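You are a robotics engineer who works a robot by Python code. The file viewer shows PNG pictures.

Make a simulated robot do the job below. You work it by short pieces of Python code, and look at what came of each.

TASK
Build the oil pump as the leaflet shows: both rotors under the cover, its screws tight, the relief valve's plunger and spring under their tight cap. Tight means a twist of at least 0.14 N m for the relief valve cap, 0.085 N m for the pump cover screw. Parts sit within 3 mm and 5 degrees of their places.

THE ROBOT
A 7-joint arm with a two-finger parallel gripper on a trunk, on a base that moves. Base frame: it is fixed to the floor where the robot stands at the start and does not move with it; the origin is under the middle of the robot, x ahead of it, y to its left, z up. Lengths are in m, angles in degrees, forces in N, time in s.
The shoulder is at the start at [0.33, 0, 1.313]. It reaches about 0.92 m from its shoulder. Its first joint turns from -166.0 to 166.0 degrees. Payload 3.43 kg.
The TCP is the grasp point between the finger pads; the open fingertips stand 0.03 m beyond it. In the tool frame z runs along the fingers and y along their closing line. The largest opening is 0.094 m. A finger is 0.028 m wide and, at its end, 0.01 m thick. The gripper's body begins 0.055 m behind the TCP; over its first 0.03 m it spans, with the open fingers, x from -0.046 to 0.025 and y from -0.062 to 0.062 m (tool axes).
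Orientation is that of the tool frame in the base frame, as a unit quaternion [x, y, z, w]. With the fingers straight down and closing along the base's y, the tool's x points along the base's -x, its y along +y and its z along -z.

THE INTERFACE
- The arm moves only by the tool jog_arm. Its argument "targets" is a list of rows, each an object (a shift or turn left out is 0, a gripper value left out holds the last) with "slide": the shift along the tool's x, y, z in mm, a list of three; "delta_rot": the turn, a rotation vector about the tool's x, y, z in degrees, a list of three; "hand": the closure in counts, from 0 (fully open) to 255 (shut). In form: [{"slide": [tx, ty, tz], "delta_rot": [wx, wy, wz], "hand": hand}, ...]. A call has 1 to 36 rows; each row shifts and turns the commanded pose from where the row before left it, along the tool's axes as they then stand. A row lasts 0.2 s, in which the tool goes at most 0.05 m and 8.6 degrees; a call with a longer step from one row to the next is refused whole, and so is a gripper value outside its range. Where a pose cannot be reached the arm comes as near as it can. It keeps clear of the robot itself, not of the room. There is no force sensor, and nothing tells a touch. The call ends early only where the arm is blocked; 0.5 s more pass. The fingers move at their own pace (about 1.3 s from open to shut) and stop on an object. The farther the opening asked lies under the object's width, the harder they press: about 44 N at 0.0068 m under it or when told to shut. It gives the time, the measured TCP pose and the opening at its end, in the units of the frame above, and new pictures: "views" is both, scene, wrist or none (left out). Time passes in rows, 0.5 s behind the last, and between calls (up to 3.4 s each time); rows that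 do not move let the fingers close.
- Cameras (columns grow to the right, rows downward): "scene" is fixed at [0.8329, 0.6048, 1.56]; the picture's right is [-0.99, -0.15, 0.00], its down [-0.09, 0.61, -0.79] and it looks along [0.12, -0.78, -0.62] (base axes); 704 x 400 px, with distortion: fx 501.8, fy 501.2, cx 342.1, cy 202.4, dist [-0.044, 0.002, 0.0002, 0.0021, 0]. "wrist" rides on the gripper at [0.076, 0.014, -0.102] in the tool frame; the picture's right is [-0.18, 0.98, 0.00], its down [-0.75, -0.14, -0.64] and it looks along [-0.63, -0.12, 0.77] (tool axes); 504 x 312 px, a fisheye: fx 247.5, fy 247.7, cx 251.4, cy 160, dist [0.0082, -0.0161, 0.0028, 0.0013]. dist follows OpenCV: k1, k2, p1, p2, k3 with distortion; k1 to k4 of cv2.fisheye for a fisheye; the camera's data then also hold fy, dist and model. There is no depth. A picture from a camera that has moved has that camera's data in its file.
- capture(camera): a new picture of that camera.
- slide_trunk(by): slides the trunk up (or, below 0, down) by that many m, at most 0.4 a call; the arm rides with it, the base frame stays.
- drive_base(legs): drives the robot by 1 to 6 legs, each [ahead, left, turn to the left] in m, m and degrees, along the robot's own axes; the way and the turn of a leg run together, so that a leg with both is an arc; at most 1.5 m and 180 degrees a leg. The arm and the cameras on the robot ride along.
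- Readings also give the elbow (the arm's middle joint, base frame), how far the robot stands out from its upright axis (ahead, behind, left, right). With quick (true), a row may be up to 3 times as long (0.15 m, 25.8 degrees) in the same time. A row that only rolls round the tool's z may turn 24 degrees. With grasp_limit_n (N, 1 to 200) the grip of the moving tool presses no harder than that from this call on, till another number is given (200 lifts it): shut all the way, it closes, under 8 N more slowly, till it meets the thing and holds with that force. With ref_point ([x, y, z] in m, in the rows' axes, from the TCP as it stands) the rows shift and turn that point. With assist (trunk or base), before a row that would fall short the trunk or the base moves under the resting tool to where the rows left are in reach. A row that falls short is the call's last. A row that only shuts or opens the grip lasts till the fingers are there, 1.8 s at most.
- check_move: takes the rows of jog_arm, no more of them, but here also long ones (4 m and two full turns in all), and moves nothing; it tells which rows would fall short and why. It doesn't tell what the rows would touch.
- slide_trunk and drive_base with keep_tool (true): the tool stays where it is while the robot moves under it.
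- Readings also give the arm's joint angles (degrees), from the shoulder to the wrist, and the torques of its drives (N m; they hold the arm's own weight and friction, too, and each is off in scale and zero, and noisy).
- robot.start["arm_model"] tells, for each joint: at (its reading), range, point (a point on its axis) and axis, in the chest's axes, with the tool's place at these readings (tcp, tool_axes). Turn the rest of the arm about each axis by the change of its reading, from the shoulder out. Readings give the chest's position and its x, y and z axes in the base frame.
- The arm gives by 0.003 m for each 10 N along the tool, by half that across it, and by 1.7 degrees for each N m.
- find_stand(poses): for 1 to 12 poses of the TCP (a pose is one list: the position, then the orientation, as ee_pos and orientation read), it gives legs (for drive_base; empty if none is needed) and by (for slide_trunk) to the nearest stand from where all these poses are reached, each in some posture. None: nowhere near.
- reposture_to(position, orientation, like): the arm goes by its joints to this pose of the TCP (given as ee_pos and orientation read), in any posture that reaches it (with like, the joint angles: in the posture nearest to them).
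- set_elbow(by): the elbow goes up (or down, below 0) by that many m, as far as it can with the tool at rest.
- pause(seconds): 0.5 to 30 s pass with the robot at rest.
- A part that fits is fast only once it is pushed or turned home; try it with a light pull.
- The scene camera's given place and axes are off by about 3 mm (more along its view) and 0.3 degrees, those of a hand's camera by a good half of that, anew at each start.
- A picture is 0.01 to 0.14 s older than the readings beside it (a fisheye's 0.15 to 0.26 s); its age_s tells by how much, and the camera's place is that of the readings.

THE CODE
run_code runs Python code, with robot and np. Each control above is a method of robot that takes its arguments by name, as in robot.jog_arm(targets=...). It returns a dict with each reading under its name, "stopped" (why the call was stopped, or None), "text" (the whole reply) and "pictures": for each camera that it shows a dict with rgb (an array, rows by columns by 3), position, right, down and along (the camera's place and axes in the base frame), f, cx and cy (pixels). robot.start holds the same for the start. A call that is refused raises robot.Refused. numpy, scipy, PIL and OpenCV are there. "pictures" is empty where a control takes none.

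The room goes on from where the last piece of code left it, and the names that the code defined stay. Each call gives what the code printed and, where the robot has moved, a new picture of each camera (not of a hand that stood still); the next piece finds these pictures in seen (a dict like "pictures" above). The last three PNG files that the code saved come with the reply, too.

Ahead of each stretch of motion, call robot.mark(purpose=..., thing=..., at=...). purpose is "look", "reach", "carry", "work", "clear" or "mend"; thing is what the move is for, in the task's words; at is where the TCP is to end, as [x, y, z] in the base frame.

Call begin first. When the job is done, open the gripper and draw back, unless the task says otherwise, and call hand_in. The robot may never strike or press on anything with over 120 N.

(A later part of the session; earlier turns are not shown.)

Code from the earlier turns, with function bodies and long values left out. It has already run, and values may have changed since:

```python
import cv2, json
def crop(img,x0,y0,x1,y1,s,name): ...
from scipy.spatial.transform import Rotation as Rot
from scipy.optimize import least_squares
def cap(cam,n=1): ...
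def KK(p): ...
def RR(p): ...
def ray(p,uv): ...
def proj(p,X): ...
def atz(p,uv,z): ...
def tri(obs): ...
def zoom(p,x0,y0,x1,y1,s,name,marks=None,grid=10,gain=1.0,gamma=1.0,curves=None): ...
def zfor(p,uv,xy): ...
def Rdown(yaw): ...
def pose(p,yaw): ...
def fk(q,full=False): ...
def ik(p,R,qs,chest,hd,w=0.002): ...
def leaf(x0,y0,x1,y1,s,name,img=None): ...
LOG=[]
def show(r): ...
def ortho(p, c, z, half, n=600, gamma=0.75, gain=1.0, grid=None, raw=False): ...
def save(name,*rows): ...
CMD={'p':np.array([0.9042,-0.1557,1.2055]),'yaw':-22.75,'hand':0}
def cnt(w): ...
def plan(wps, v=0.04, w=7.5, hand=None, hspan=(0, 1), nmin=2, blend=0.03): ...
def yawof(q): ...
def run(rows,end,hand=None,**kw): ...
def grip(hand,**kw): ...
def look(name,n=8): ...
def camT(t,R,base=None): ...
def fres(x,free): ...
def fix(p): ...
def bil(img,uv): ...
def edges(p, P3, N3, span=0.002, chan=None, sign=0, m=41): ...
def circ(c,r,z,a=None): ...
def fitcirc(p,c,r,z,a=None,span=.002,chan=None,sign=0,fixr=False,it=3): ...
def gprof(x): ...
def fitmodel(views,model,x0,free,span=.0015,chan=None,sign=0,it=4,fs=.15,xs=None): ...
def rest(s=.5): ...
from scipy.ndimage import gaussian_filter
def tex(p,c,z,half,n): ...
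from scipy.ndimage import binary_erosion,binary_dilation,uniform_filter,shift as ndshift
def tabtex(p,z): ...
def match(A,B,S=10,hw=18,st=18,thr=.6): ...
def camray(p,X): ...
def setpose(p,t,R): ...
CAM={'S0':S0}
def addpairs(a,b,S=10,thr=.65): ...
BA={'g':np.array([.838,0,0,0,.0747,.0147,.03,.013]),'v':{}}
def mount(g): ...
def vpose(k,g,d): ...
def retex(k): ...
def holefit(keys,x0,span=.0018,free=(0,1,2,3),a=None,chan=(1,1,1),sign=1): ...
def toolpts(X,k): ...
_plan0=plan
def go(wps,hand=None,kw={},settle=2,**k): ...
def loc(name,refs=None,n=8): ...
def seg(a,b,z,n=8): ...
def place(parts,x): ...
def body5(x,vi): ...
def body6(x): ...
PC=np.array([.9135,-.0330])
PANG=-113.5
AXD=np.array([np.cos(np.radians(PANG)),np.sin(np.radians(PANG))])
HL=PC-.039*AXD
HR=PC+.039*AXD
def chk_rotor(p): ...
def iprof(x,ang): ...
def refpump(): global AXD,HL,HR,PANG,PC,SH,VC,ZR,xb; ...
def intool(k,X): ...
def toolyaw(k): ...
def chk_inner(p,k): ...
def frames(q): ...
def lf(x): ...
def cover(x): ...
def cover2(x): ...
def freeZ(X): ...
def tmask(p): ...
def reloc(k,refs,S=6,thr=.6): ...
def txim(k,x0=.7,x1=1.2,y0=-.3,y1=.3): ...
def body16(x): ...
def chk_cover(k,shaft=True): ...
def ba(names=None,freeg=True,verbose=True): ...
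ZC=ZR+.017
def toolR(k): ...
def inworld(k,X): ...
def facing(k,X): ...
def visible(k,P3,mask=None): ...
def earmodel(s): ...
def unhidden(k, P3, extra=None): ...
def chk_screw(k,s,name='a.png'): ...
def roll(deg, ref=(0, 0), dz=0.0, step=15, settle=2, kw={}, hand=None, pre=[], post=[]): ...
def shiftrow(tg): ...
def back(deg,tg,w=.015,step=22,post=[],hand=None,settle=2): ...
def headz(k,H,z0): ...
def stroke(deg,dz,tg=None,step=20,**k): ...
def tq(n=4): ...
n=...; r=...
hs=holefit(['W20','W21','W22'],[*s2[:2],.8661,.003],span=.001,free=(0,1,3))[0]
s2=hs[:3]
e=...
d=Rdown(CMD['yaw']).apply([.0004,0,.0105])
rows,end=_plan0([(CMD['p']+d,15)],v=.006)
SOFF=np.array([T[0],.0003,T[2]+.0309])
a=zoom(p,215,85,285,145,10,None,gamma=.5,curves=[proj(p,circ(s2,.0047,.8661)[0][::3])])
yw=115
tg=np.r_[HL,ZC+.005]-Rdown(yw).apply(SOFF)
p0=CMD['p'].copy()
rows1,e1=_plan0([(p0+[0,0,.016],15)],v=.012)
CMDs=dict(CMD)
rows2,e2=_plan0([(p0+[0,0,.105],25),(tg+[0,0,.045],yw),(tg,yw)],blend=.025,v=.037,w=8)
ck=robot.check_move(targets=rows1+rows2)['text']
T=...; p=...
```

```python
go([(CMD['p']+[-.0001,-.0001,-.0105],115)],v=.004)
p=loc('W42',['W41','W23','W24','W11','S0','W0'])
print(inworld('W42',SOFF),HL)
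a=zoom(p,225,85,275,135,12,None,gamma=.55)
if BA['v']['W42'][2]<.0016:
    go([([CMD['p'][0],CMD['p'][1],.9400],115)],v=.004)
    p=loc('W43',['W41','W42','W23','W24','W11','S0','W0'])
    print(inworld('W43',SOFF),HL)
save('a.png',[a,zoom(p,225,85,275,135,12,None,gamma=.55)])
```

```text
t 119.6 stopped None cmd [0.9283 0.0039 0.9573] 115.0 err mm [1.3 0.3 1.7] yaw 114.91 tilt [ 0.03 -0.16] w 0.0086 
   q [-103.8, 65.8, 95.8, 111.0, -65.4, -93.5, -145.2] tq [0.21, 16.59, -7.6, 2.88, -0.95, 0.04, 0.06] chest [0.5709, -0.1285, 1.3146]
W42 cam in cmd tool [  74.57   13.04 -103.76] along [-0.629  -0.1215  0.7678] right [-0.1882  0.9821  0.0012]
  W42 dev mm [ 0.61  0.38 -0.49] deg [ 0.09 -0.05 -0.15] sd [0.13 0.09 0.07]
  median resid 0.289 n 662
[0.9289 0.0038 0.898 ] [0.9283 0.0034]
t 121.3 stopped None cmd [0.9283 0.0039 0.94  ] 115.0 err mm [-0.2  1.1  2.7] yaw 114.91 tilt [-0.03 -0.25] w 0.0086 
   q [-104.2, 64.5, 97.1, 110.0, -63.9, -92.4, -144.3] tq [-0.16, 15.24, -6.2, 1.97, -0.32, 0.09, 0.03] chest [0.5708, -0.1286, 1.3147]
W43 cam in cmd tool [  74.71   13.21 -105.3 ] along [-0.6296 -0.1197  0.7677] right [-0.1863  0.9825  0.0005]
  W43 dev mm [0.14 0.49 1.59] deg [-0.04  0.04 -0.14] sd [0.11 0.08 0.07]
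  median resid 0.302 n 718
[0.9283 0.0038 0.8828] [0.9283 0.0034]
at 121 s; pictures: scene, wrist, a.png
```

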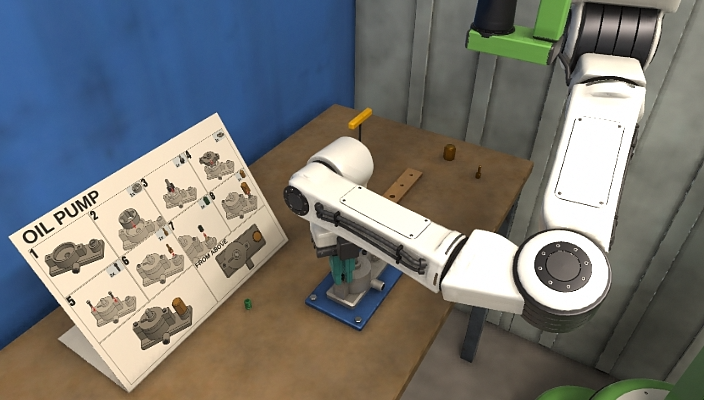

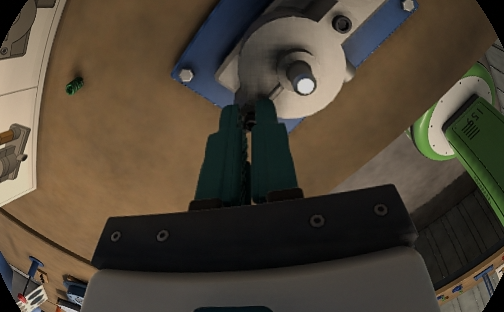

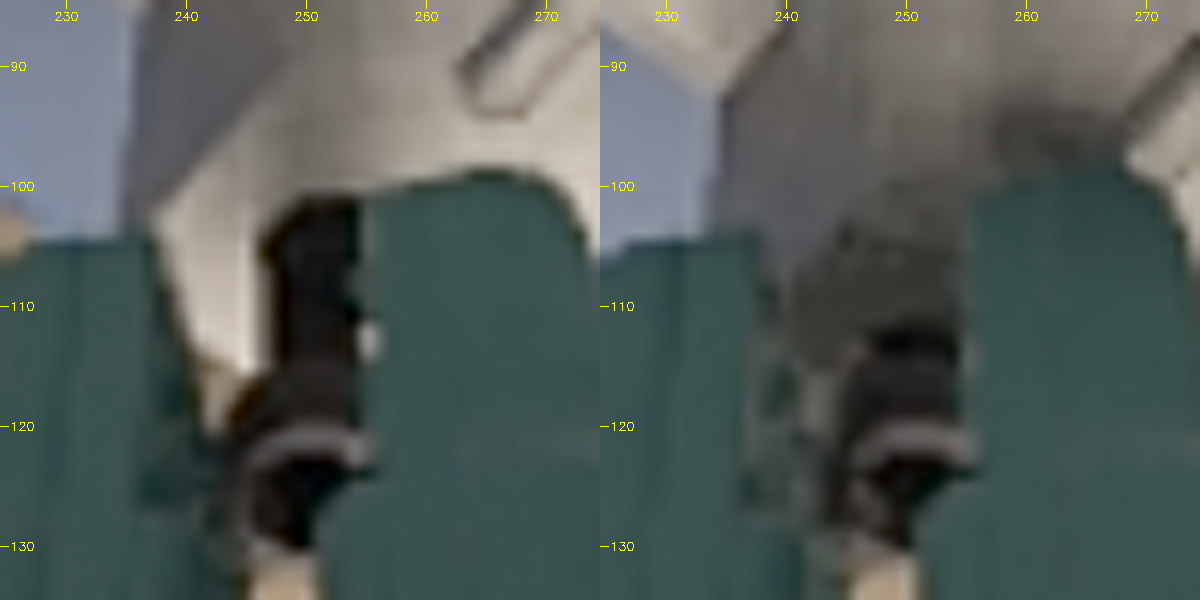

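```python
robot.mark(purpose='work',thing='pump cover screw',at=list(map(float,CMD['p'])))
roll(318,(.0004,.0001),dz=0,step=18)
p=loc('W44',['W41','W43','W30','W32','W11','S0','W0'])
print(inworld('W44',SOFF),HL)
zoom(p,190,70,310,150,9,'a.png',gamma=.55)
```

```text
t 125.6 stopped None cmd [0.9281 0.0037 0.94  ] -203.0 err mm [-2.9  2.   2.4] yaw 156.93 tilt [-0.52 -0.25] w 0.0083 
   q [-94.6, 89.9, 117.7, 108.9, -80.7, -64.2, 164.0] tq [2.66, 17.72, -8.43, -1.21, 0.3, 1.69, 0.18] chest [0.571, -0.1292, 1.3153]
W44 cam in cmd tool [  73.92   12.77 -104.9 ] along [-0.6359 -0.1136  0.7634] right [-0.1859  0.9825 -0.0086]
  W44 dev mm [-3.8   0.96  1.58] deg [-0.06  0.36  0.71] sd [0.35 0.24 0.35]
  median resid 0.245 n 96
[0.9242 0.0042 0.8827] [0.9283 0.0034]
at 126 s; pictures: scene, wrist, a.png
```

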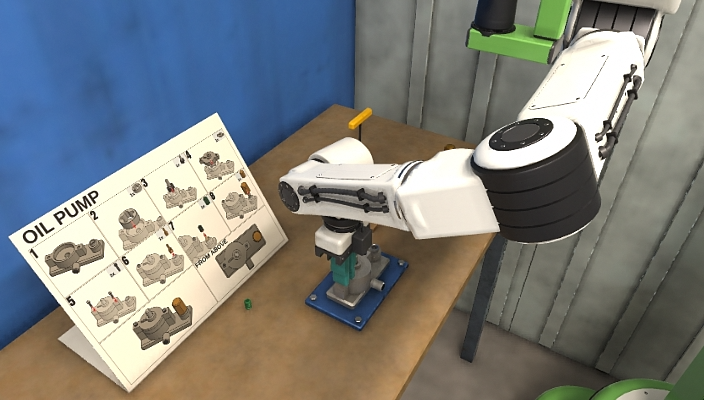

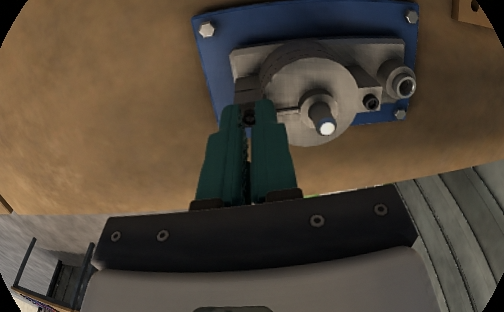

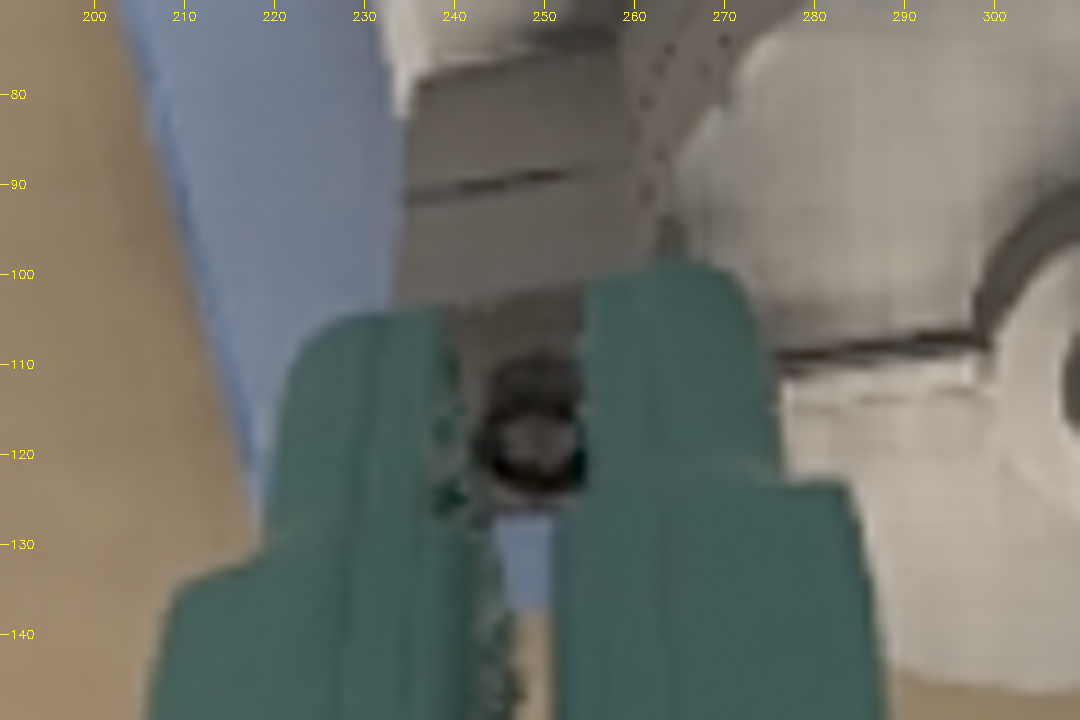

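```python
reloc('W44',['W41','W43','W30','W32','W34','W36','W11','W13','S0','W0'],S=6)
p=CAM['W44']
print(intool('W44',[*HL,.9134]))
ims=[zoom(p,230,100,270,140,15,None,gamma=.55,curves=[proj(p,circ(HL,.0045,z)[0][::3])]) for z in (.9134,.9124)]
def ribview(k,z):
    c=PC-.018*AXD;return ortho(CAM[k],c,z,.012,n=400,gamma=.9)
save('a.png',ims,[ribview('W41',ZC),ribview('W44',ZC),ribview('W29',ZC)],[ribview('W38',ZC),ribview('W36',ZC),ribview('W42',ZC)])
```

```text
{'W41': 88, 'W43': 73, 'W30': 147, 'W32': 167, 'W34': 157, 'W36': 174, 'W11': 111, 'W13': 104, 'S0': 120, 'W0': 116}
  W44 dev mm [-2.81  1.21  1.83] deg [-0.16  0.69  0.94] sd [0.08 0.06 0.03]
  median resid 0.316 n 1257
[0.0037 0.     0.0284]
at 126 s; pictures: a.png
```

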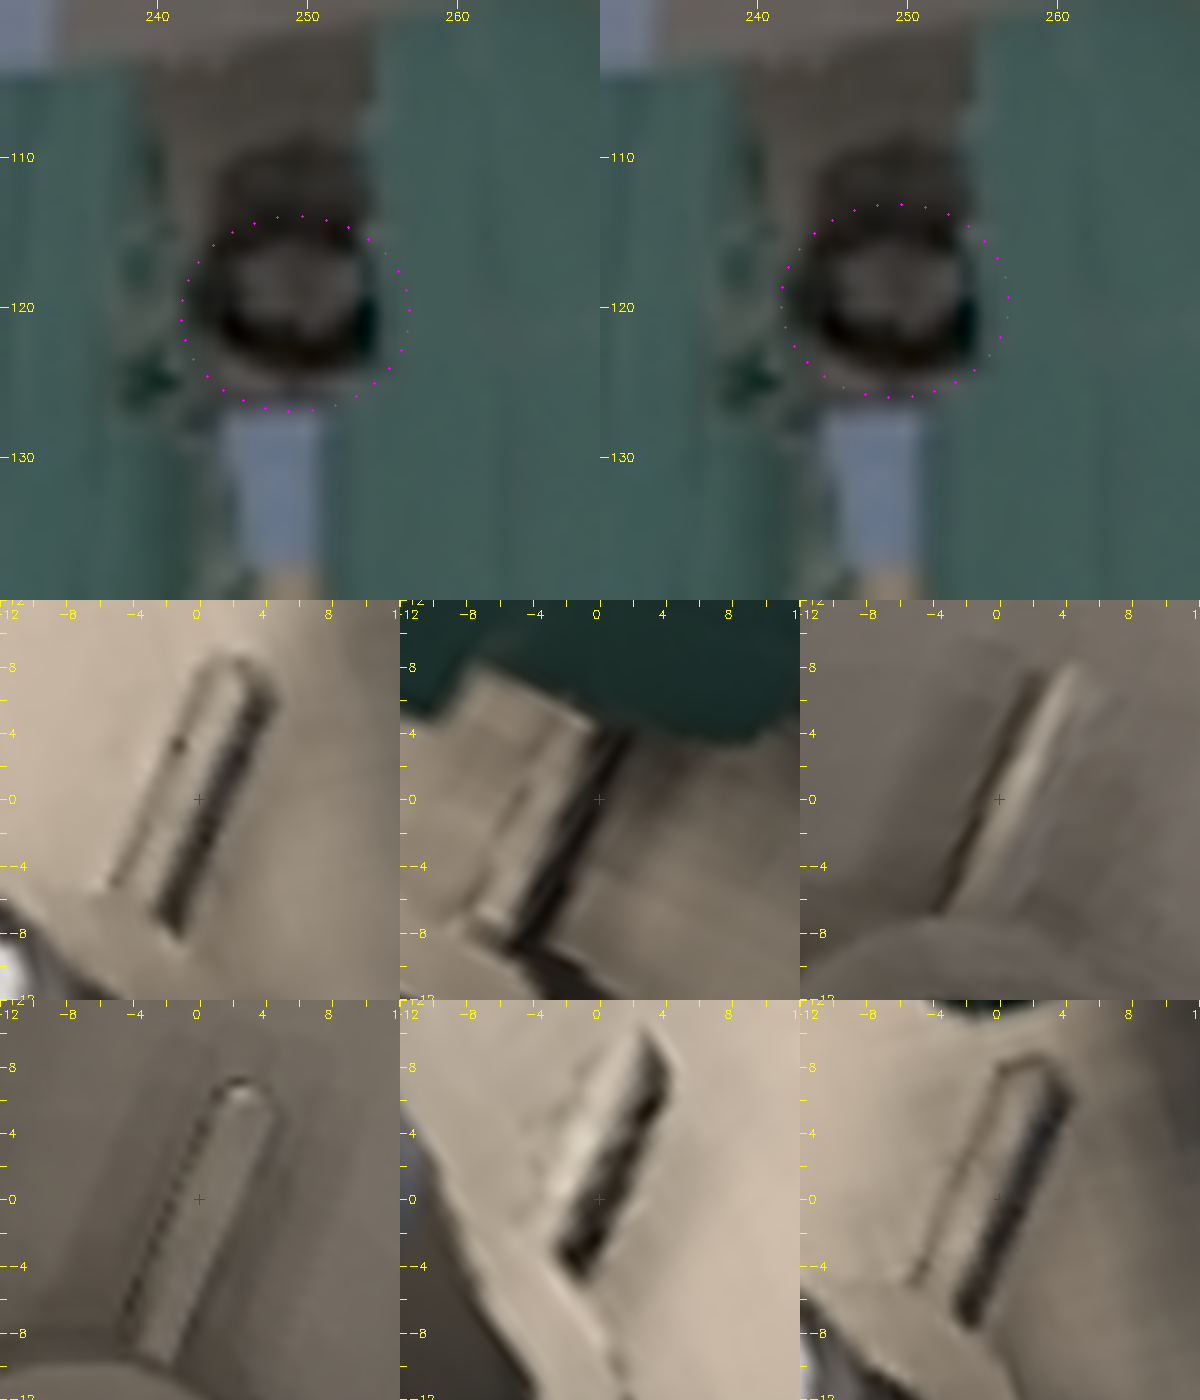

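```python
robot.mark(purpose='clear',thing='pump cover screw',at=[.9281,.0037,.955])
grip(cnt(.018))
go([([.9281,.0037,.953],-200)],hand=cnt(.03),hspan=(.5,1),v=.01,settle=3)
p=loc('W45',['W44','W41','W30','W32','W34','W11','S0','W0'],n=16)
print(headz('W45',HL,.9132))
save('a.png',[ortho(p,HL,.9128,.008,n=500,gamma=.55),ortho(p,HR,.9095,.008,n=500,gamma=.55)],[ortho(CAM['W43'],HR,.9095,.008,n=500,gamma=.55),ortho(CAM['W42'],HR,.9095,.008,n=500,gamma=.55)])
zoom(p,200,40,400,160,6,'b.png',gamma=.7,curves=[proj(p,cover([*PC,ZC,PANG,.0037])[0])])
```

```text
t 126.4 stopped None cmd [0.9281 0.0037 0.94  ] -203.0 err mm [-0.8  4.2  3. ] yaw 156.57 tilt [-0.34  0.07] w 0.0182 
   q [-94.5, 89.9, 117.6, 108.6, -80.6, -64.2, 164.5] tq [2.38, 16.02, -7.08, 1.18, -0.81, 1.32, -0.06] chest [0.5712, -0.1291, 1.3152]
t 127.7 stopped None cmd [0.9281 0.0037 0.953 ] -200.0 err mm [0.  0.8 1.5] yaw 159.72 tilt [-0.09  0.13] w 0.0296 
   q [-95.4, 89.2, 115.3, 109.7, -80.0, -66.7, 160.9] tq [0.16, 18.9, -7.17, 0.39, -0.79, 0.06, 0.01] chest [0.571, -0.1291, 1.3167]
W45 cam in cmd tool [  74.59   13.72 -102.5 ] along [-0.6323 -0.1225  0.7649] right [-0.1879  0.9822  0.002 ]
  W45 dev mm [-0.43 -0.   -0.5 ] deg [ 0.23  0.01 -0.24] sd [0.08 0.06 0.04]
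  median resid 0.25 n 927
(np.float64(0.9132756875975896), np.float64(0.14519264129160717))
at 128 s; pictures: scene, wrist, a.png, b.png
```

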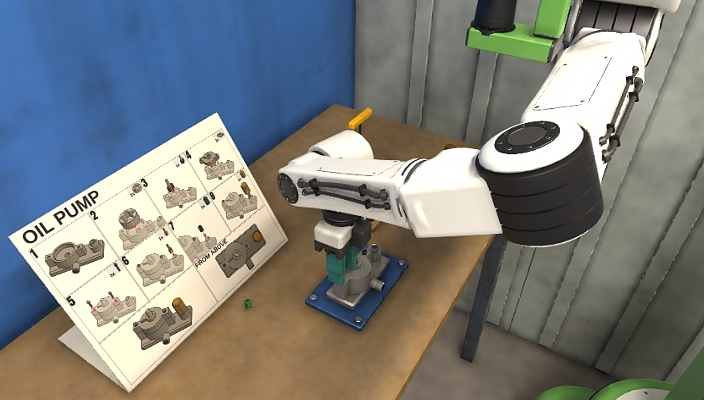

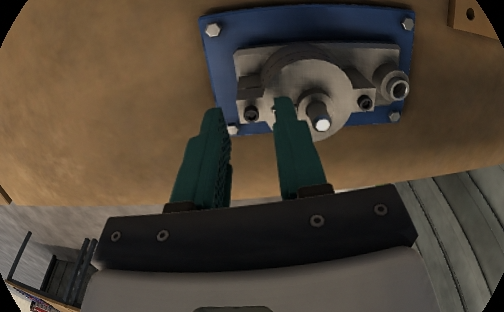

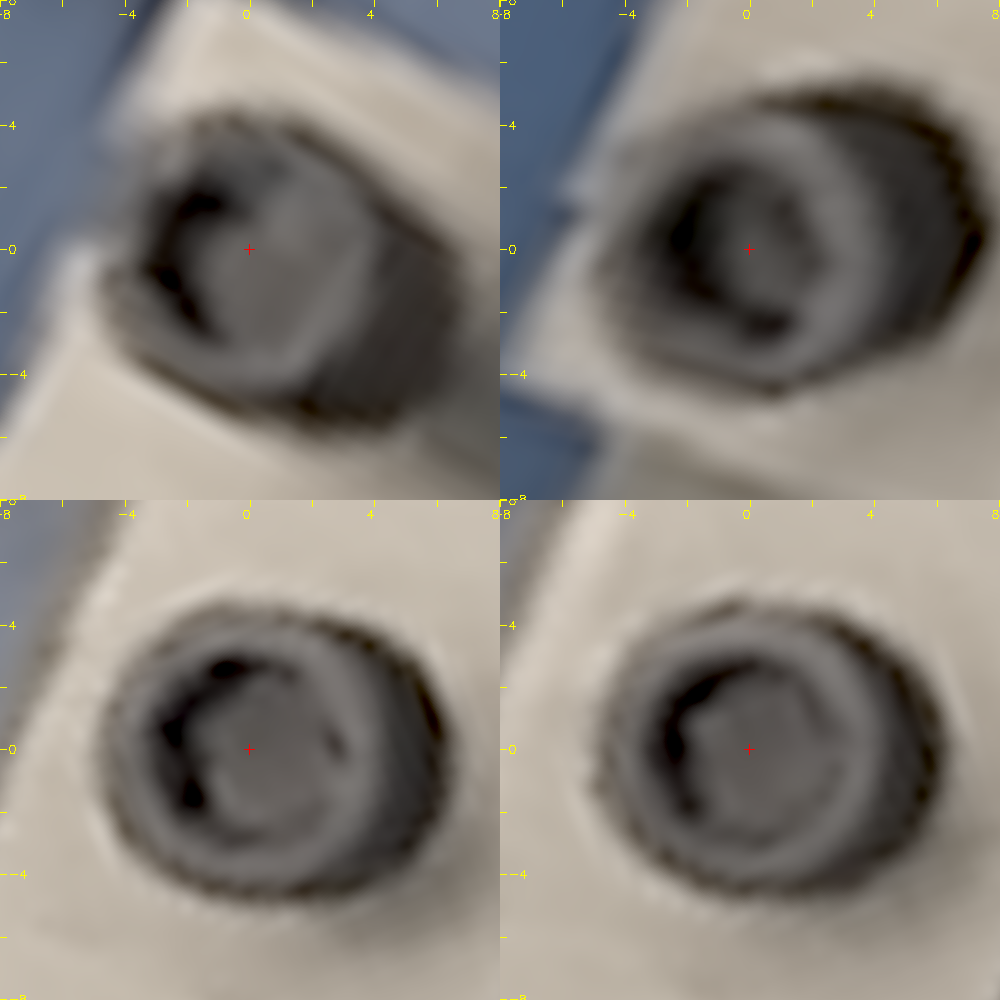

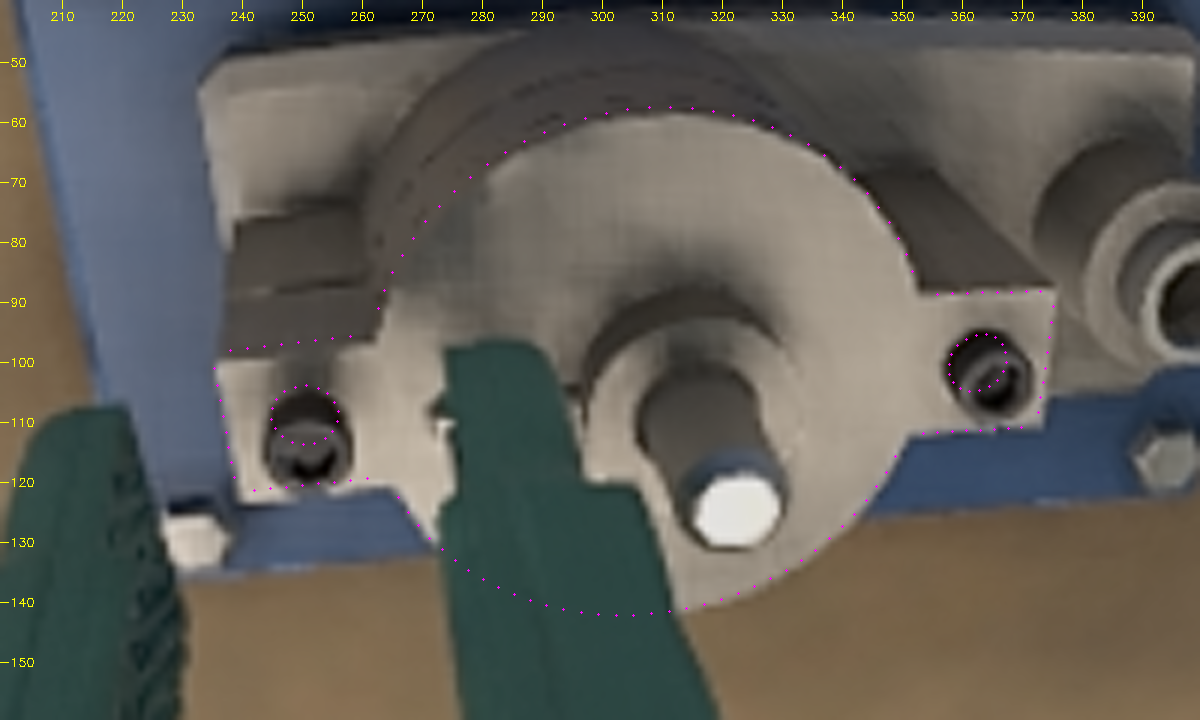

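```python
p=CAM['W45']
m=cover;x0=[*PC,ZC,PANG,.0037];P3=m(x0)[0];sel=unhidden('W45',P3)&(np.linalg.norm(P3[:,:2]-HL,axis=1)>.006)&(np.linalg.norm(P3[:,:2]-HR,axis=1)>.006)
print(fitmodel([p],lambda x:tuple(a[sel] for a in m(x)),x0,[0,1,3],span=.002))
k1,e=tri([(CAM['W9'],(78,197)),(CAM['W10'],(66.5,217.8)),(CAM['W2'],(26,39.5)),(CAM['S0'],(359.2,147.5))]);print('stand top',k1,e)
# silhouette fit of the yellow handle as a box
from scipy.spatial import ConvexHull
def ymask(p):
    im=p['f32']+1;return (im[...,2]/im[...,0]<.38)&(im[...,1]/im[...,0]>.66)&(im[...,0]>70)
def boxpts(x,ch=.002):
    cx,cy,cz,a,L,Wd,Hh=x;pts=[]
    for t in np.linspace(-1,1,7):
        for sy in(-1,1):
            for sz in(-1,1):
                pts+=[[t*(L-ch),sy*Wd,sz*(Hh-ch)],[t*(L-ch),sy*(Wd-ch),sz*Hh],[t*L,sy*(Wd-ch),sz*(Hh-ch)]]
    return Rot.from_euler('z',a,degrees=True).apply(pts)+[cx,cy,cz]
def supp(uv): 
    a=np.radians(np.arange(0,360,15));return (uv@np.array([np.cos(a),np.sin(a)])).max(0)
obs=[]
for k in ('S0','W0','W9','W5b','W5','W11','W12'):
    p=CAM[k];c=proj(p,[k1[0],k1[1],.977]);big=dict(p);big['f32']=cv2.resize(p['f32'],None,fx=4,fy=4,interpolation=cv2.INTER_LINEAR)
    n,lab=cv2.connectedComponents(ymask(big).astype(np.uint8));l=lab[int(c[1]*4+1.5),int(c[0]*4+1.5)]
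    if l: 
        vv,uu=np.nonzero(lab==l);obs.append((k,supp(np.c_[(uu-1.5)/4,(vv-1.5)/4])))
s=least_squares(lambda x:np.concatenate([supp(proj(CAM[k],boxpts(x)))-o for k,o in obs]),[k1[0],k1[1],.977,69,.045,.008,.008],x_scale='jac',loss='soft_l1',f_scale=.3)
KH=s.x;print([k for k,o in obs],KH,np.median(abs(s.fun)))
```

```text
(array([   0.912 ,   -0.0323,    0.904 , -112.4535,    0.0037]), np.float64(0.22517671515642024))
stand top [ 0.9522 -0.4418  0.8964] [array([-0.22,  0.38]), array([0.08, 0.04]), array([-0.53,  0.25]), array([0.04, 0.39])]
['S0', 'W0', 'W5b', 'W5', 'W11', 'W12'] [ 0.9511 -0.4394  0.98   69.0505  0.0433  0.0077  0.0074] 0.24776568548574573
at 128 s; pictures: none, as the robot has not moved
```

```python
robot.mark(purpose='reach',thing='hex key',at=[.9515,-.4405,.949])
rows,end=_plan0([([.9281,.0037,1.02],-198),([.9515,-.4405,1.065],-111),([.9515,-.4405,1.028],-111)],hand=cnt(.036),blend=.03,w=8)
ck=robot.check_move(targets=rows)['text'];print(len(rows),ck)
if 'every row' in ck:
    run(rows+[{},{}],end,cnt(.036))
    p=loc('W46',['W20','W21','W39','W9','W10','W1','S0','W0','W2','W3'])
    zoom(p,170,20,330,200,6,'a.png',gamma=.7,curves=[proj(p,boxpts(KH))])
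```

```text
15 every row is in reach
t 131.3 stopped None cmd [ 0.9515 -0.4405  1.028 ] -111.0 err mm [-0.4 -1.5 -0.6] yaw -111.19 tilt [-0.22  0.12] w 0.0356 
   q [-31.3, 75.3, 86.6, 91.3, -75.5, -93.8, 29.5] tq [0.63, 19.99, -8.4, 0.96, -0.79, 0.09, 0.09] chest [0.5701, -0.1293, 1.313]
W46 cam in cmd tool [  75.4    13.37 -102.6 ] along [-0.6313 -0.1251  0.7654] right [-0.1889  0.982   0.0047]
  W46 dev mm [-0.63 -1.44 -0.91] deg [ 0.19  0.32 -0.29] sd [0.17 0.2  0.1 ]
  median resid 0.479 n 450
at 131 s; pictures: scene, wrist, a.png
```

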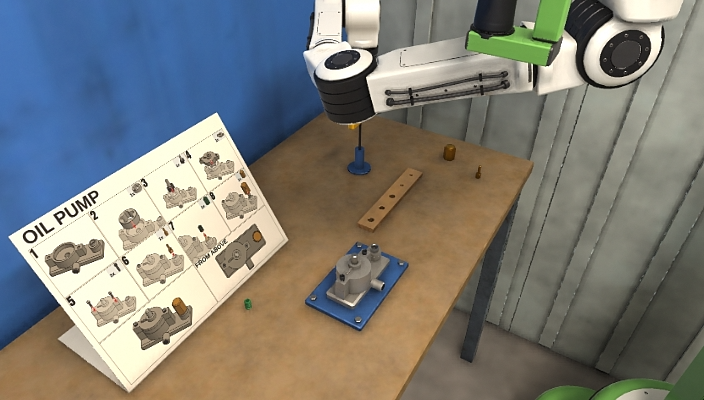

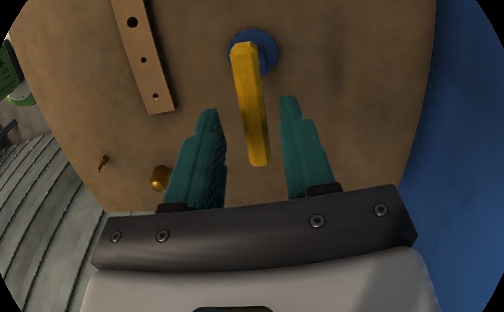

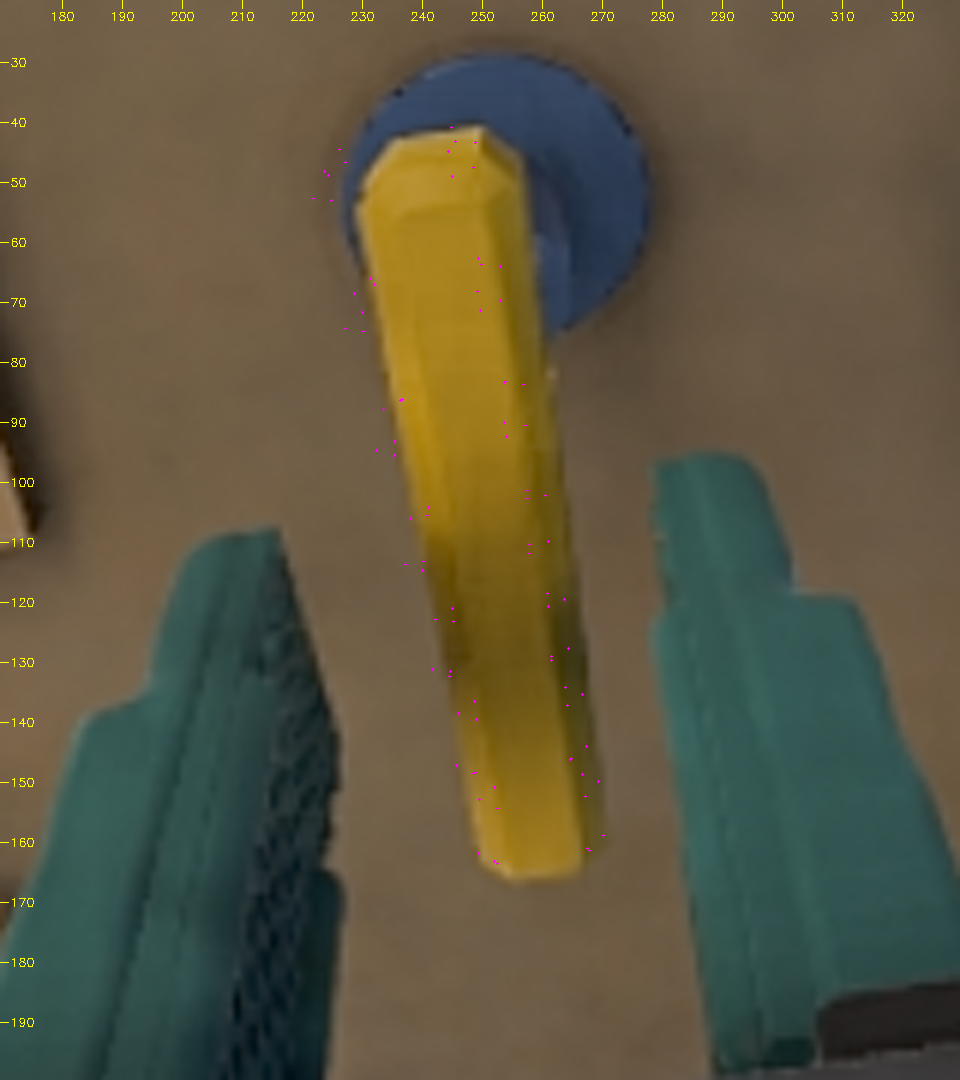

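```python
def yobs(k,c3):
    p=CAM[k];c=proj(p,c3);big=dict(p);big['f32']=cv2.resize(p['f32'],None,fx=4,fy=4,interpolation=cv2.INTER_LINEAR)
    im=big['f32']+1;mk=(im[...,2]/im[...,0]<.42)&(im[...,1]/im[...,0]>.62)&(im[...,0]>40)
    n,lab=cv2.connectedComponents(mk.astype(np.uint8));l=lab[int(c[1]*4+1.5),int(c[0]*4+1.5)]
    if l:
        vv,uu=np.nonzero(lab==l);return supp(np.c_[(uu-1.5)/4,(vv-1.5)/4])
obs=[(k,yobs(k,KH[:3])) for k in ('S0','W0','W9','W5b','W11','W46')];obs=[o for o in obs if o[1] is not None]
s=least_squares(lambda x:np.concatenate([(supp(proj(CAM[k],boxpts(x[:7],x[7])))-o)*(2 if k=='W46' else 1) for k,o in obs]),np.r_[KH,.004],x_scale='jac',loss='soft_l1',f_scale=.3)
KH=s.x;print([k for k,o in obs],KH,np.median(abs(s.fun)),intool('W46',KH[:3]),KH[3]-180-toolyaw('W46'))
sb=fitcirc(CAM['W46'],k1,.028,.8392,a=np.r_[np.arange(-20,150,4)],span=.003,chan=(-1,0,1),sign=-1);print(sb[:3])
zoom(CAM['W46'],200,20,300,180,7,'a.png',gamma=.7,curves=[proj(CAM['W46'],boxpts(KH[:7],KH[7])),sb[3]])
```

```text
['S0', 'W0', 'W9', 'W5b', 'W11', 'W46'] [ 0.9516 -0.443   0.9795 66.3279  0.0458  0.0077  0.0082  0.0039] 0.49130745140291765 [-0.0007  0.0014  0.0475] -2.3795532700816295
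(array([ 0.9521, -0.4419]), np.float64(0.0297128283830816), np.float64(0.34568774029281046))
at 131 s; pictures: a.png
```

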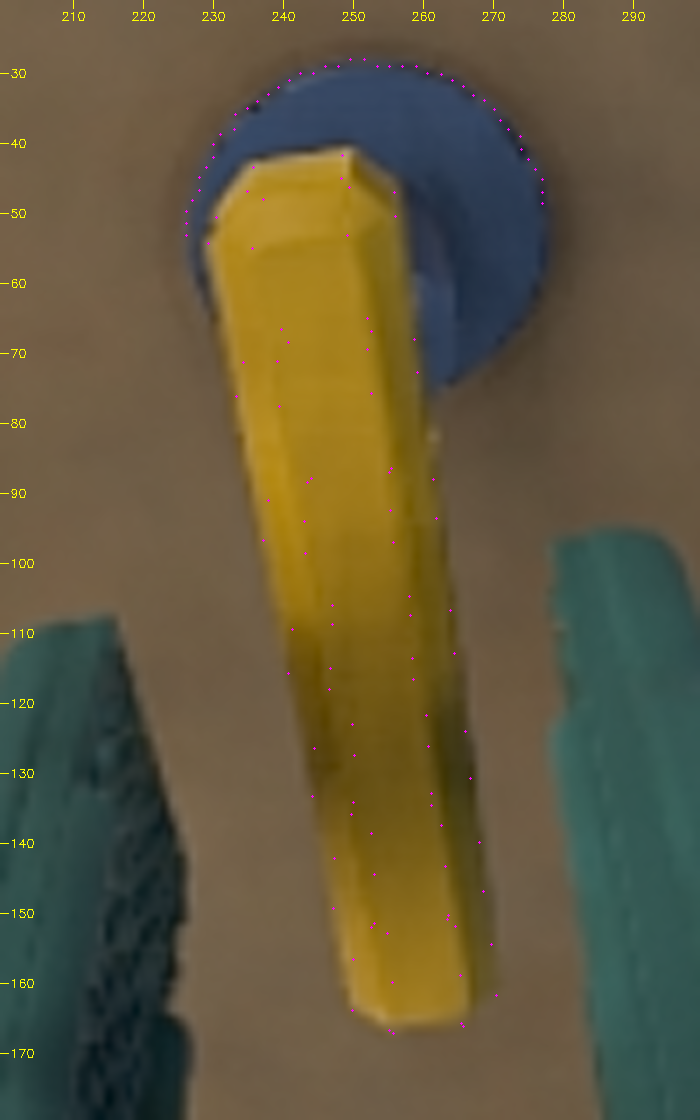

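```python
KS=np.array([.9521,-.4419])
T=intool('W46',[.9520,-.4421,.9792]);d=Rdown(CMD['yaw']).apply([T[0],T[1],0])
go([(CMD['p']+d*.7+[0,0,-.02],-113.3),(CMD['p']+d*.7+[0,0,-.0775],-113.3)],v=.025,blend=.01)
p=loc('W47',['W46','W20','W21','W39','W9','W10','W1','S0'])
print(intool('W47',[.9520,-.4421,.9792]),toolyaw('W47'))
zoom(p,170,30,330,220,6,'a.png',gamma=.6,curves=[proj(p,boxpts(KH[:7],KH[7])),proj(p,circ(KS,.011,.8964)[0])])
```

```text
t 132.8 stopped None cmd [ 0.9525 -0.4407  0.9505] -113.3 err mm [-0.2  0.5  0.2] yaw -113.41 tilt [-0.13  0.19] w 0.0356 
   q [-31.6, 69.4, 91.7, 87.1, -69.7, -87.6, 34.3] tq [-0.22, 20.3, -8.13, 2.54, -0.86, 0.08, 0.06] chest [0.5701, -0.1294, 1.3157]
W47 cam in cmd tool [  77.59   14.52 -102.8 ] along [-0.6293 -0.122   0.7674] right [-0.1848  0.9827  0.0047]
  W47 dev mm [-0.1  -0.15 -0.36] deg [ 0.24  0.3  -0.18] sd [0.11 0.15 0.08]
  median resid 0.366 n 455
[-0.0012 -0.     -0.0291] -113.4788459656939
at 133 s; pictures: scene, wrist, a.png
```

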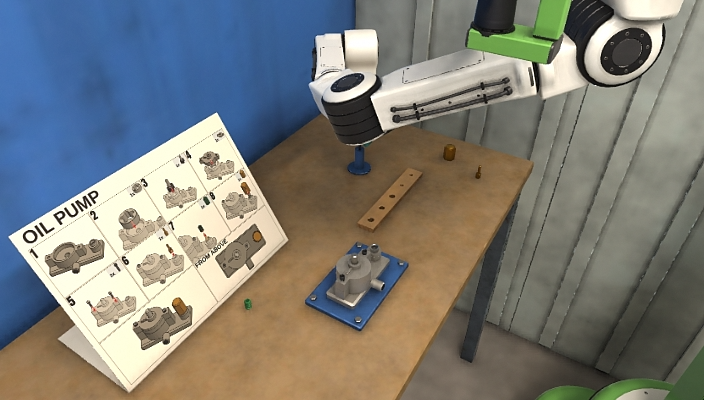

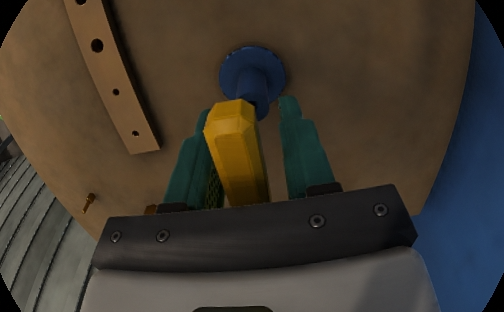

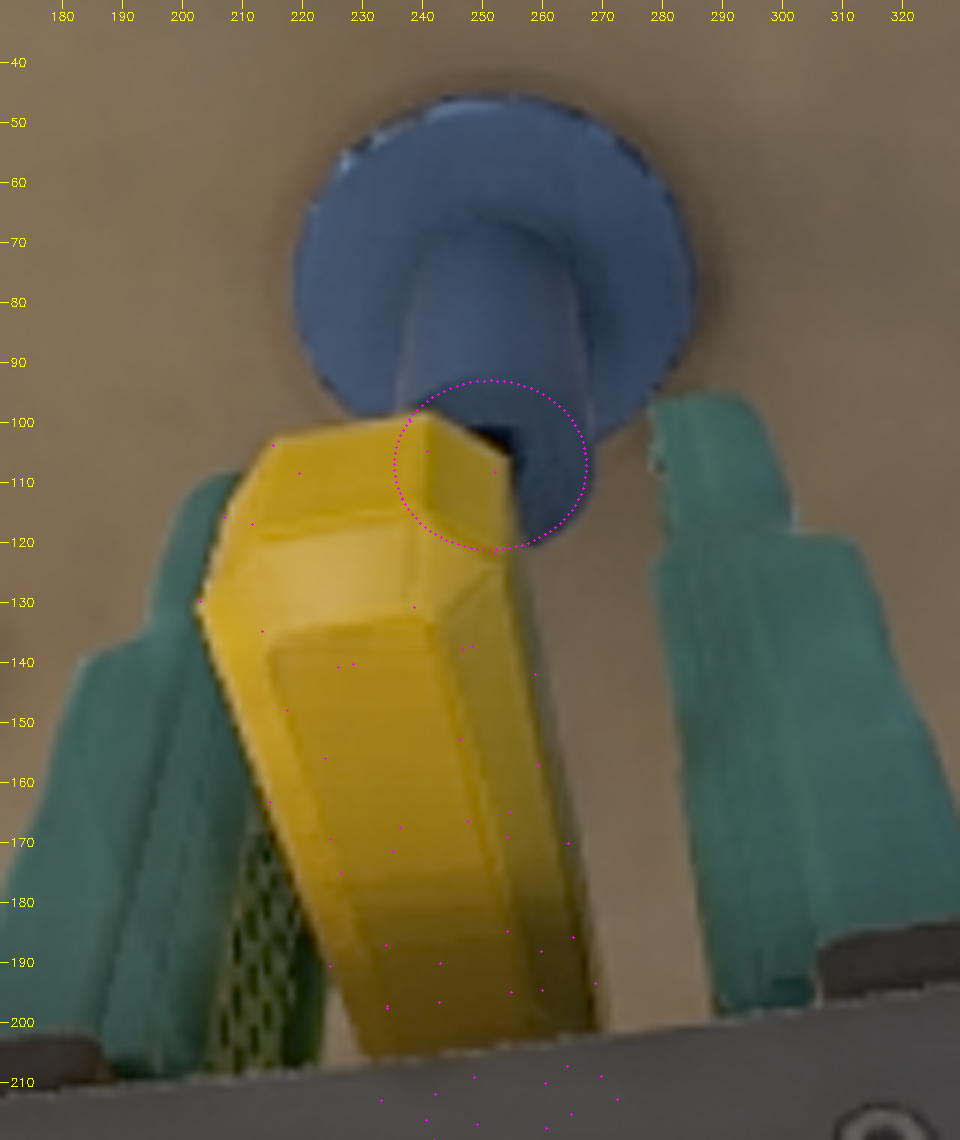

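```python
d=Rdown(CMD['yaw']).apply([-.0007,0,0])
rows,end=_plan0([(CMD['p']+d,-113.4)],nmin=1);run(rows+[{'hand':255}],end,255)
p=loc('W48',['W47','W46','W20','W39','W9','W1','S0'])
KPICK=dict(CMD);a=zoom(p,190,30,310,150,5,None,gamma=.6,curves=[proj(p,circ(KS,.011,.8964)[0])])
print(intool('W48',[*KS,.9792]),intool('W48',[*KS,.84]),toolyaw('W48'))
if .012<LOG[-1]['grip_width']<.02:
    robot.mark(purpose='carry',thing='hex key',at=[float(HL[0]),float(HL[1]),1.03])
    go([(CMD['p']+[0,0,.085],-113.4)],v=.018)
    p=loc('W49',['W47','W46','W48','W20','W39','W9','W1','S0'])
    b=zoom(p,190,30,310,150,5,None,gamma=.6,curves=[proj(p,circ(KS,.011,.8964)[0])])
    save('a.png',[a,b])
    S49=setpose(cap('scene',12),CAM['S0']['position'],RR(CAM['S0']))
    zoom(S49,330,90,390,180,10,'b.png',gamma=.7)
```

```text
t 133.9 stopped None cmd [ 0.9522 -0.4414  0.9505] -113.4 err mm [-0.7 -0.   0.2] yaw -113.26 tilt [-0.22  0.13] w 0.0194 
   q [-31.4, 69.4, 91.7, 87.1, -69.6, -87.6, 34.2] tq [0.53, 20.17, -8.25, 1.91, -0.91, -0.05, 0.07] chest [0.5701, -0.1294, 1.3157]
W48 cam in cmd tool [  76.2    13.77 -103.3 ] along [-0.6298 -0.1205  0.7674] right [-0.1833  0.983   0.0039]
  W48 dev mm [-0.1  -0.26 -0.28] deg [ 0.19  0.24 -0.04] sd [0.07 0.08 0.05]
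  median resid 0.269 n 628
[-0.0002 -0.     -0.029 ] [-0.0004  0.0007  0.1102] -113.43639891956053
t 135.8 stopped None cmd [ 0.9522 -0.4414  1.0355] -113.4 err mm [-0.6  1.5  0.2] yaw -113.41 tilt [-0.13  0.19] w 0.0194 
   q [-31.5, 76.8, 86.9, 91.4, -77.0, -93.5, 31.4] tq [0.45, 21.02, -8.87, 0.87, -0.95, -0.02, 0.05] chest [0.5709, -0.1301, 1.3136]
W49 cam in cmd tool [  79.19   13.13 -102.7 ] along [-0.63   -0.1224  0.767 ] right [-0.1843  0.9828  0.0054]
  W49 dev mm [ 0.61  0.71 -0.6 ] deg [ 0.17  0.15 -0.04] sd [0.09 0.13 0.07]
  median resid 0.308 n 875
at 136 s; pictures: scene, wrist, a.png, b.png
```

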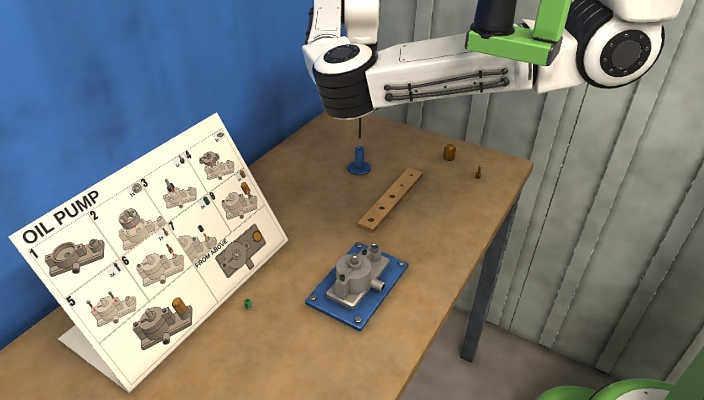

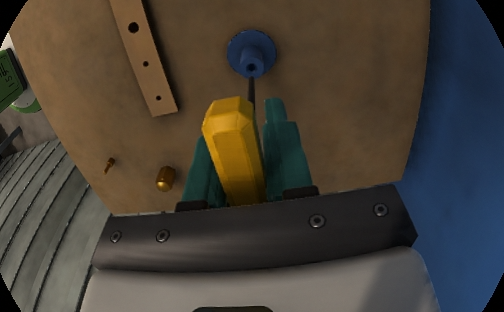

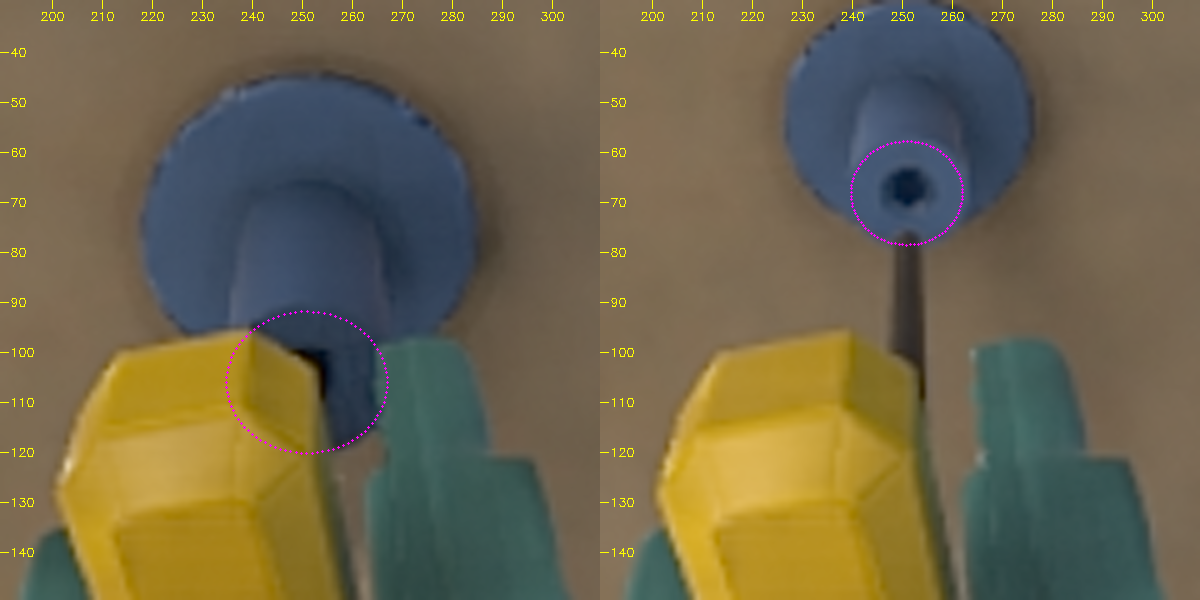

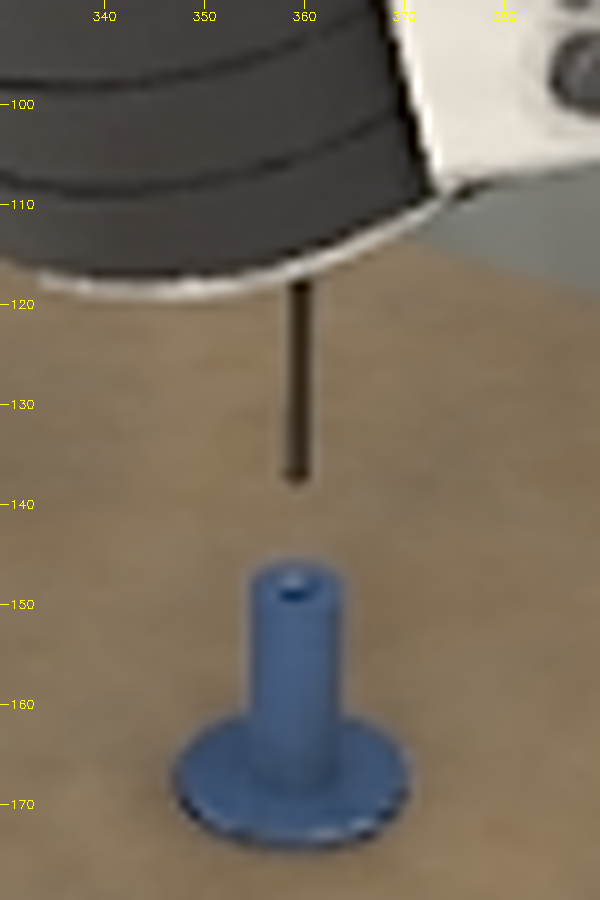

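```python
p=CAM['W49']
print('z by scene',zfor(S49,(359.2,137.6),inworld('W49',[0,0,.11])),'stand top by scene',zfor(S49,(359.2,147.9),KS))
for zt in (.108,.110,.112):
    print(zt,atz(camT(*mount(BA['g'])),(251.1,78.0),zt))
cT=camT(*mount(BA['g']))
zoom(p,235,62,267,112,20,'a.png',gamma=.6,grid=5,curves=[proj(cT,circ((-.0004,.0005),.0026,z)[0][::4]) for z in (.1102,.08,.06)])
im=p['f32'].sum(2)
for v in (77,78,80,84,88,92,96): print(v,np.round(im[v,245:258]))
print(np.round(im[72:82,251]))
```

```text
z by scene 0.9266324802971693 stand top by scene 0.8963273318019185
0.108 [-0.0004  0.0007  0.108 ]
0.11 [-0.0011  0.0006  0.11  ]
0.112 [-0.0019  0.0004  0.112 ]
77 [132. 124. 125. 124. 104.  84.  61.  57.  78. 121. 124. 126. 124.]
78 [146. 144. 137. 119.  86.  75.  58.  51.  68. 115. 129. 135. 138.]
80 [155. 157. 157. 135.  77.  72.  55.  49.  62. 109. 142. 139. 135.]
84 [164. 166. 162. 134.  74.  68.  54.  46.  60. 100. 149. 153. 152.]
88 [176. 178. 165. 127.  69.  62.  50.  43.  54.  94. 155. 162. 162.]
92 [176. 178. 151. 112.  72.  61.  50.  47.  50.  75. 165. 175. 171.]
96 [174. 180. 154. 109.  69.  58.  49.  46.  46.  62. 166. 179. 175.]
[119. 121. 134. 132.  84.  61.  58.  56.  55.  58.]
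at 136 s; pictures: a.png
```

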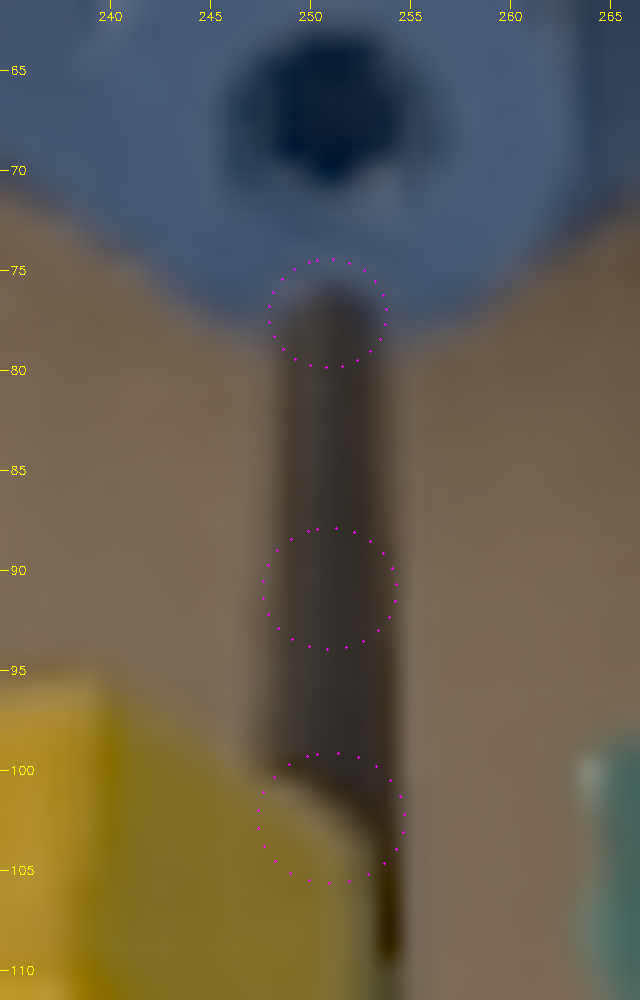

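```python
KOFF=np.array([-.0007,.0006,.1085]);yw=115
tg=np.r_[HL,.917]-Rdown(yw).apply(KOFF)
rows,end=_plan0([([.948,-.40,1.062],-95),([tg[0],tg[1],1.06],108),(tg,yw)],blend=.02,v=.03,w=8.3)
ck=robot.check_move(targets=rows)['text'];print(len(rows),ck)
def chk_key(k,H,ztop,name='a.png',fit=True):
    p=CAM[k];T=inworld(k,KOFF)
    x0=[*COV[:2],ZC,COV[2],.0037];P3=cover(x0)[0];uv=proj(p,P3)
    sel=unhid2(k,P3)&(np.linalg.norm(P3[:,:2]-HL,axis=1)>.0085)&(np.linalg.norm(P3[:,:2]-HR,axis=1)>.0085)
    xc,e=fitmodel([p],lambda x:tuple(a[sel] for a in cover(x)),x0,[0,1,3],span=.0015)
    print('tip',T,'target',H,'shift mm',np.round((H-T[:2])*1000,2),'cover',xc[:4],round(e,2),sel.sum())
    im=zoom(p,229,55,273,99,16,name,gamma=.6,grid=5,curves=[proj(p,circ(T,.0025,T[2])[0][::6]),proj(p,circ(H,.0045,ztop-.0005)[0][::3])])
    return T,im
def unhid2(k,P3):
    uv=proj(CAM[k],P3);im=gaussian_filter(CAM[k]['f32'],(.6,.6,0))+1
    g=((im[...,1]>im[...,0]*1.15)&(im[...,1]>im[...,2]*.98))|(im[...,2]/im[...,0]<.42)
    g=binary_dilation(g,iterations=3);g[73:,245:257]=True;g[180:]=True
    i=np.clip(np.round(uv[:,1]).astype(int),0,311);j=np.clip(np.round(uv[:,0]).astype(int),0,503)
    return ~g[i,j]&(uv[:,1]>2)
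COV=np.array([.9122,-.0323,-112.6])
if 'every row' in ck:
    run(rows+[{},{},{}],end)
    p=loc('W50',['W41','W42','W23','W24','W31','W45','W11','S0','W0'])
    T,_=chk_key('W50',HL,.9128)
    zoom(p,190,10,330,120,8,'b.png',gamma=.7)
    S50=setpose(cap('scene',12),CAM['S0']['position'],RR(CAM['S0']))
    zoom(S50,320,245,370,295,16,'c.png',gamma=.7,marks=[proj(S50,T),proj(S50,[*HL,.9128])])
```

```text
30 every row is in reach
t 142.5 stopped None cmd [0.9292 0.0031 1.0255] 115.0 err mm [-0.9 -0.1 -0.3] yaw 114.91 tilt [-0.12 -0.19] w 0.0194 
   q [-102.1, 70.7, 88.8, 114.5, -73.0, -99.0, -148.4] tq [0.21, 17.36, -8.24, 1.78, -1.01, 0.01, 0.16] chest [0.5703, -0.1296, 1.3121]
W50 cam in cmd tool [  74.92   16.03 -102.6 ] along [-0.6317 -0.1162  0.7665] right [-0.1864  0.9825 -0.0045]
  W50 dev mm [-0.99  0.12 -1.22] deg [-0.05  0.14 -0.05] sd [0.17 0.11 0.08]
  median resid 0.278 n 909
tip [0.9271 0.0035 0.9158] target [0.9283 0.0034] shift mm [ 1.26 -0.02] cover [   0.912    -0.0325    0.904  -112.4158] 0.24 99
at 143 s; pictures: scene, wrist, a.png, b.png, c.png
```

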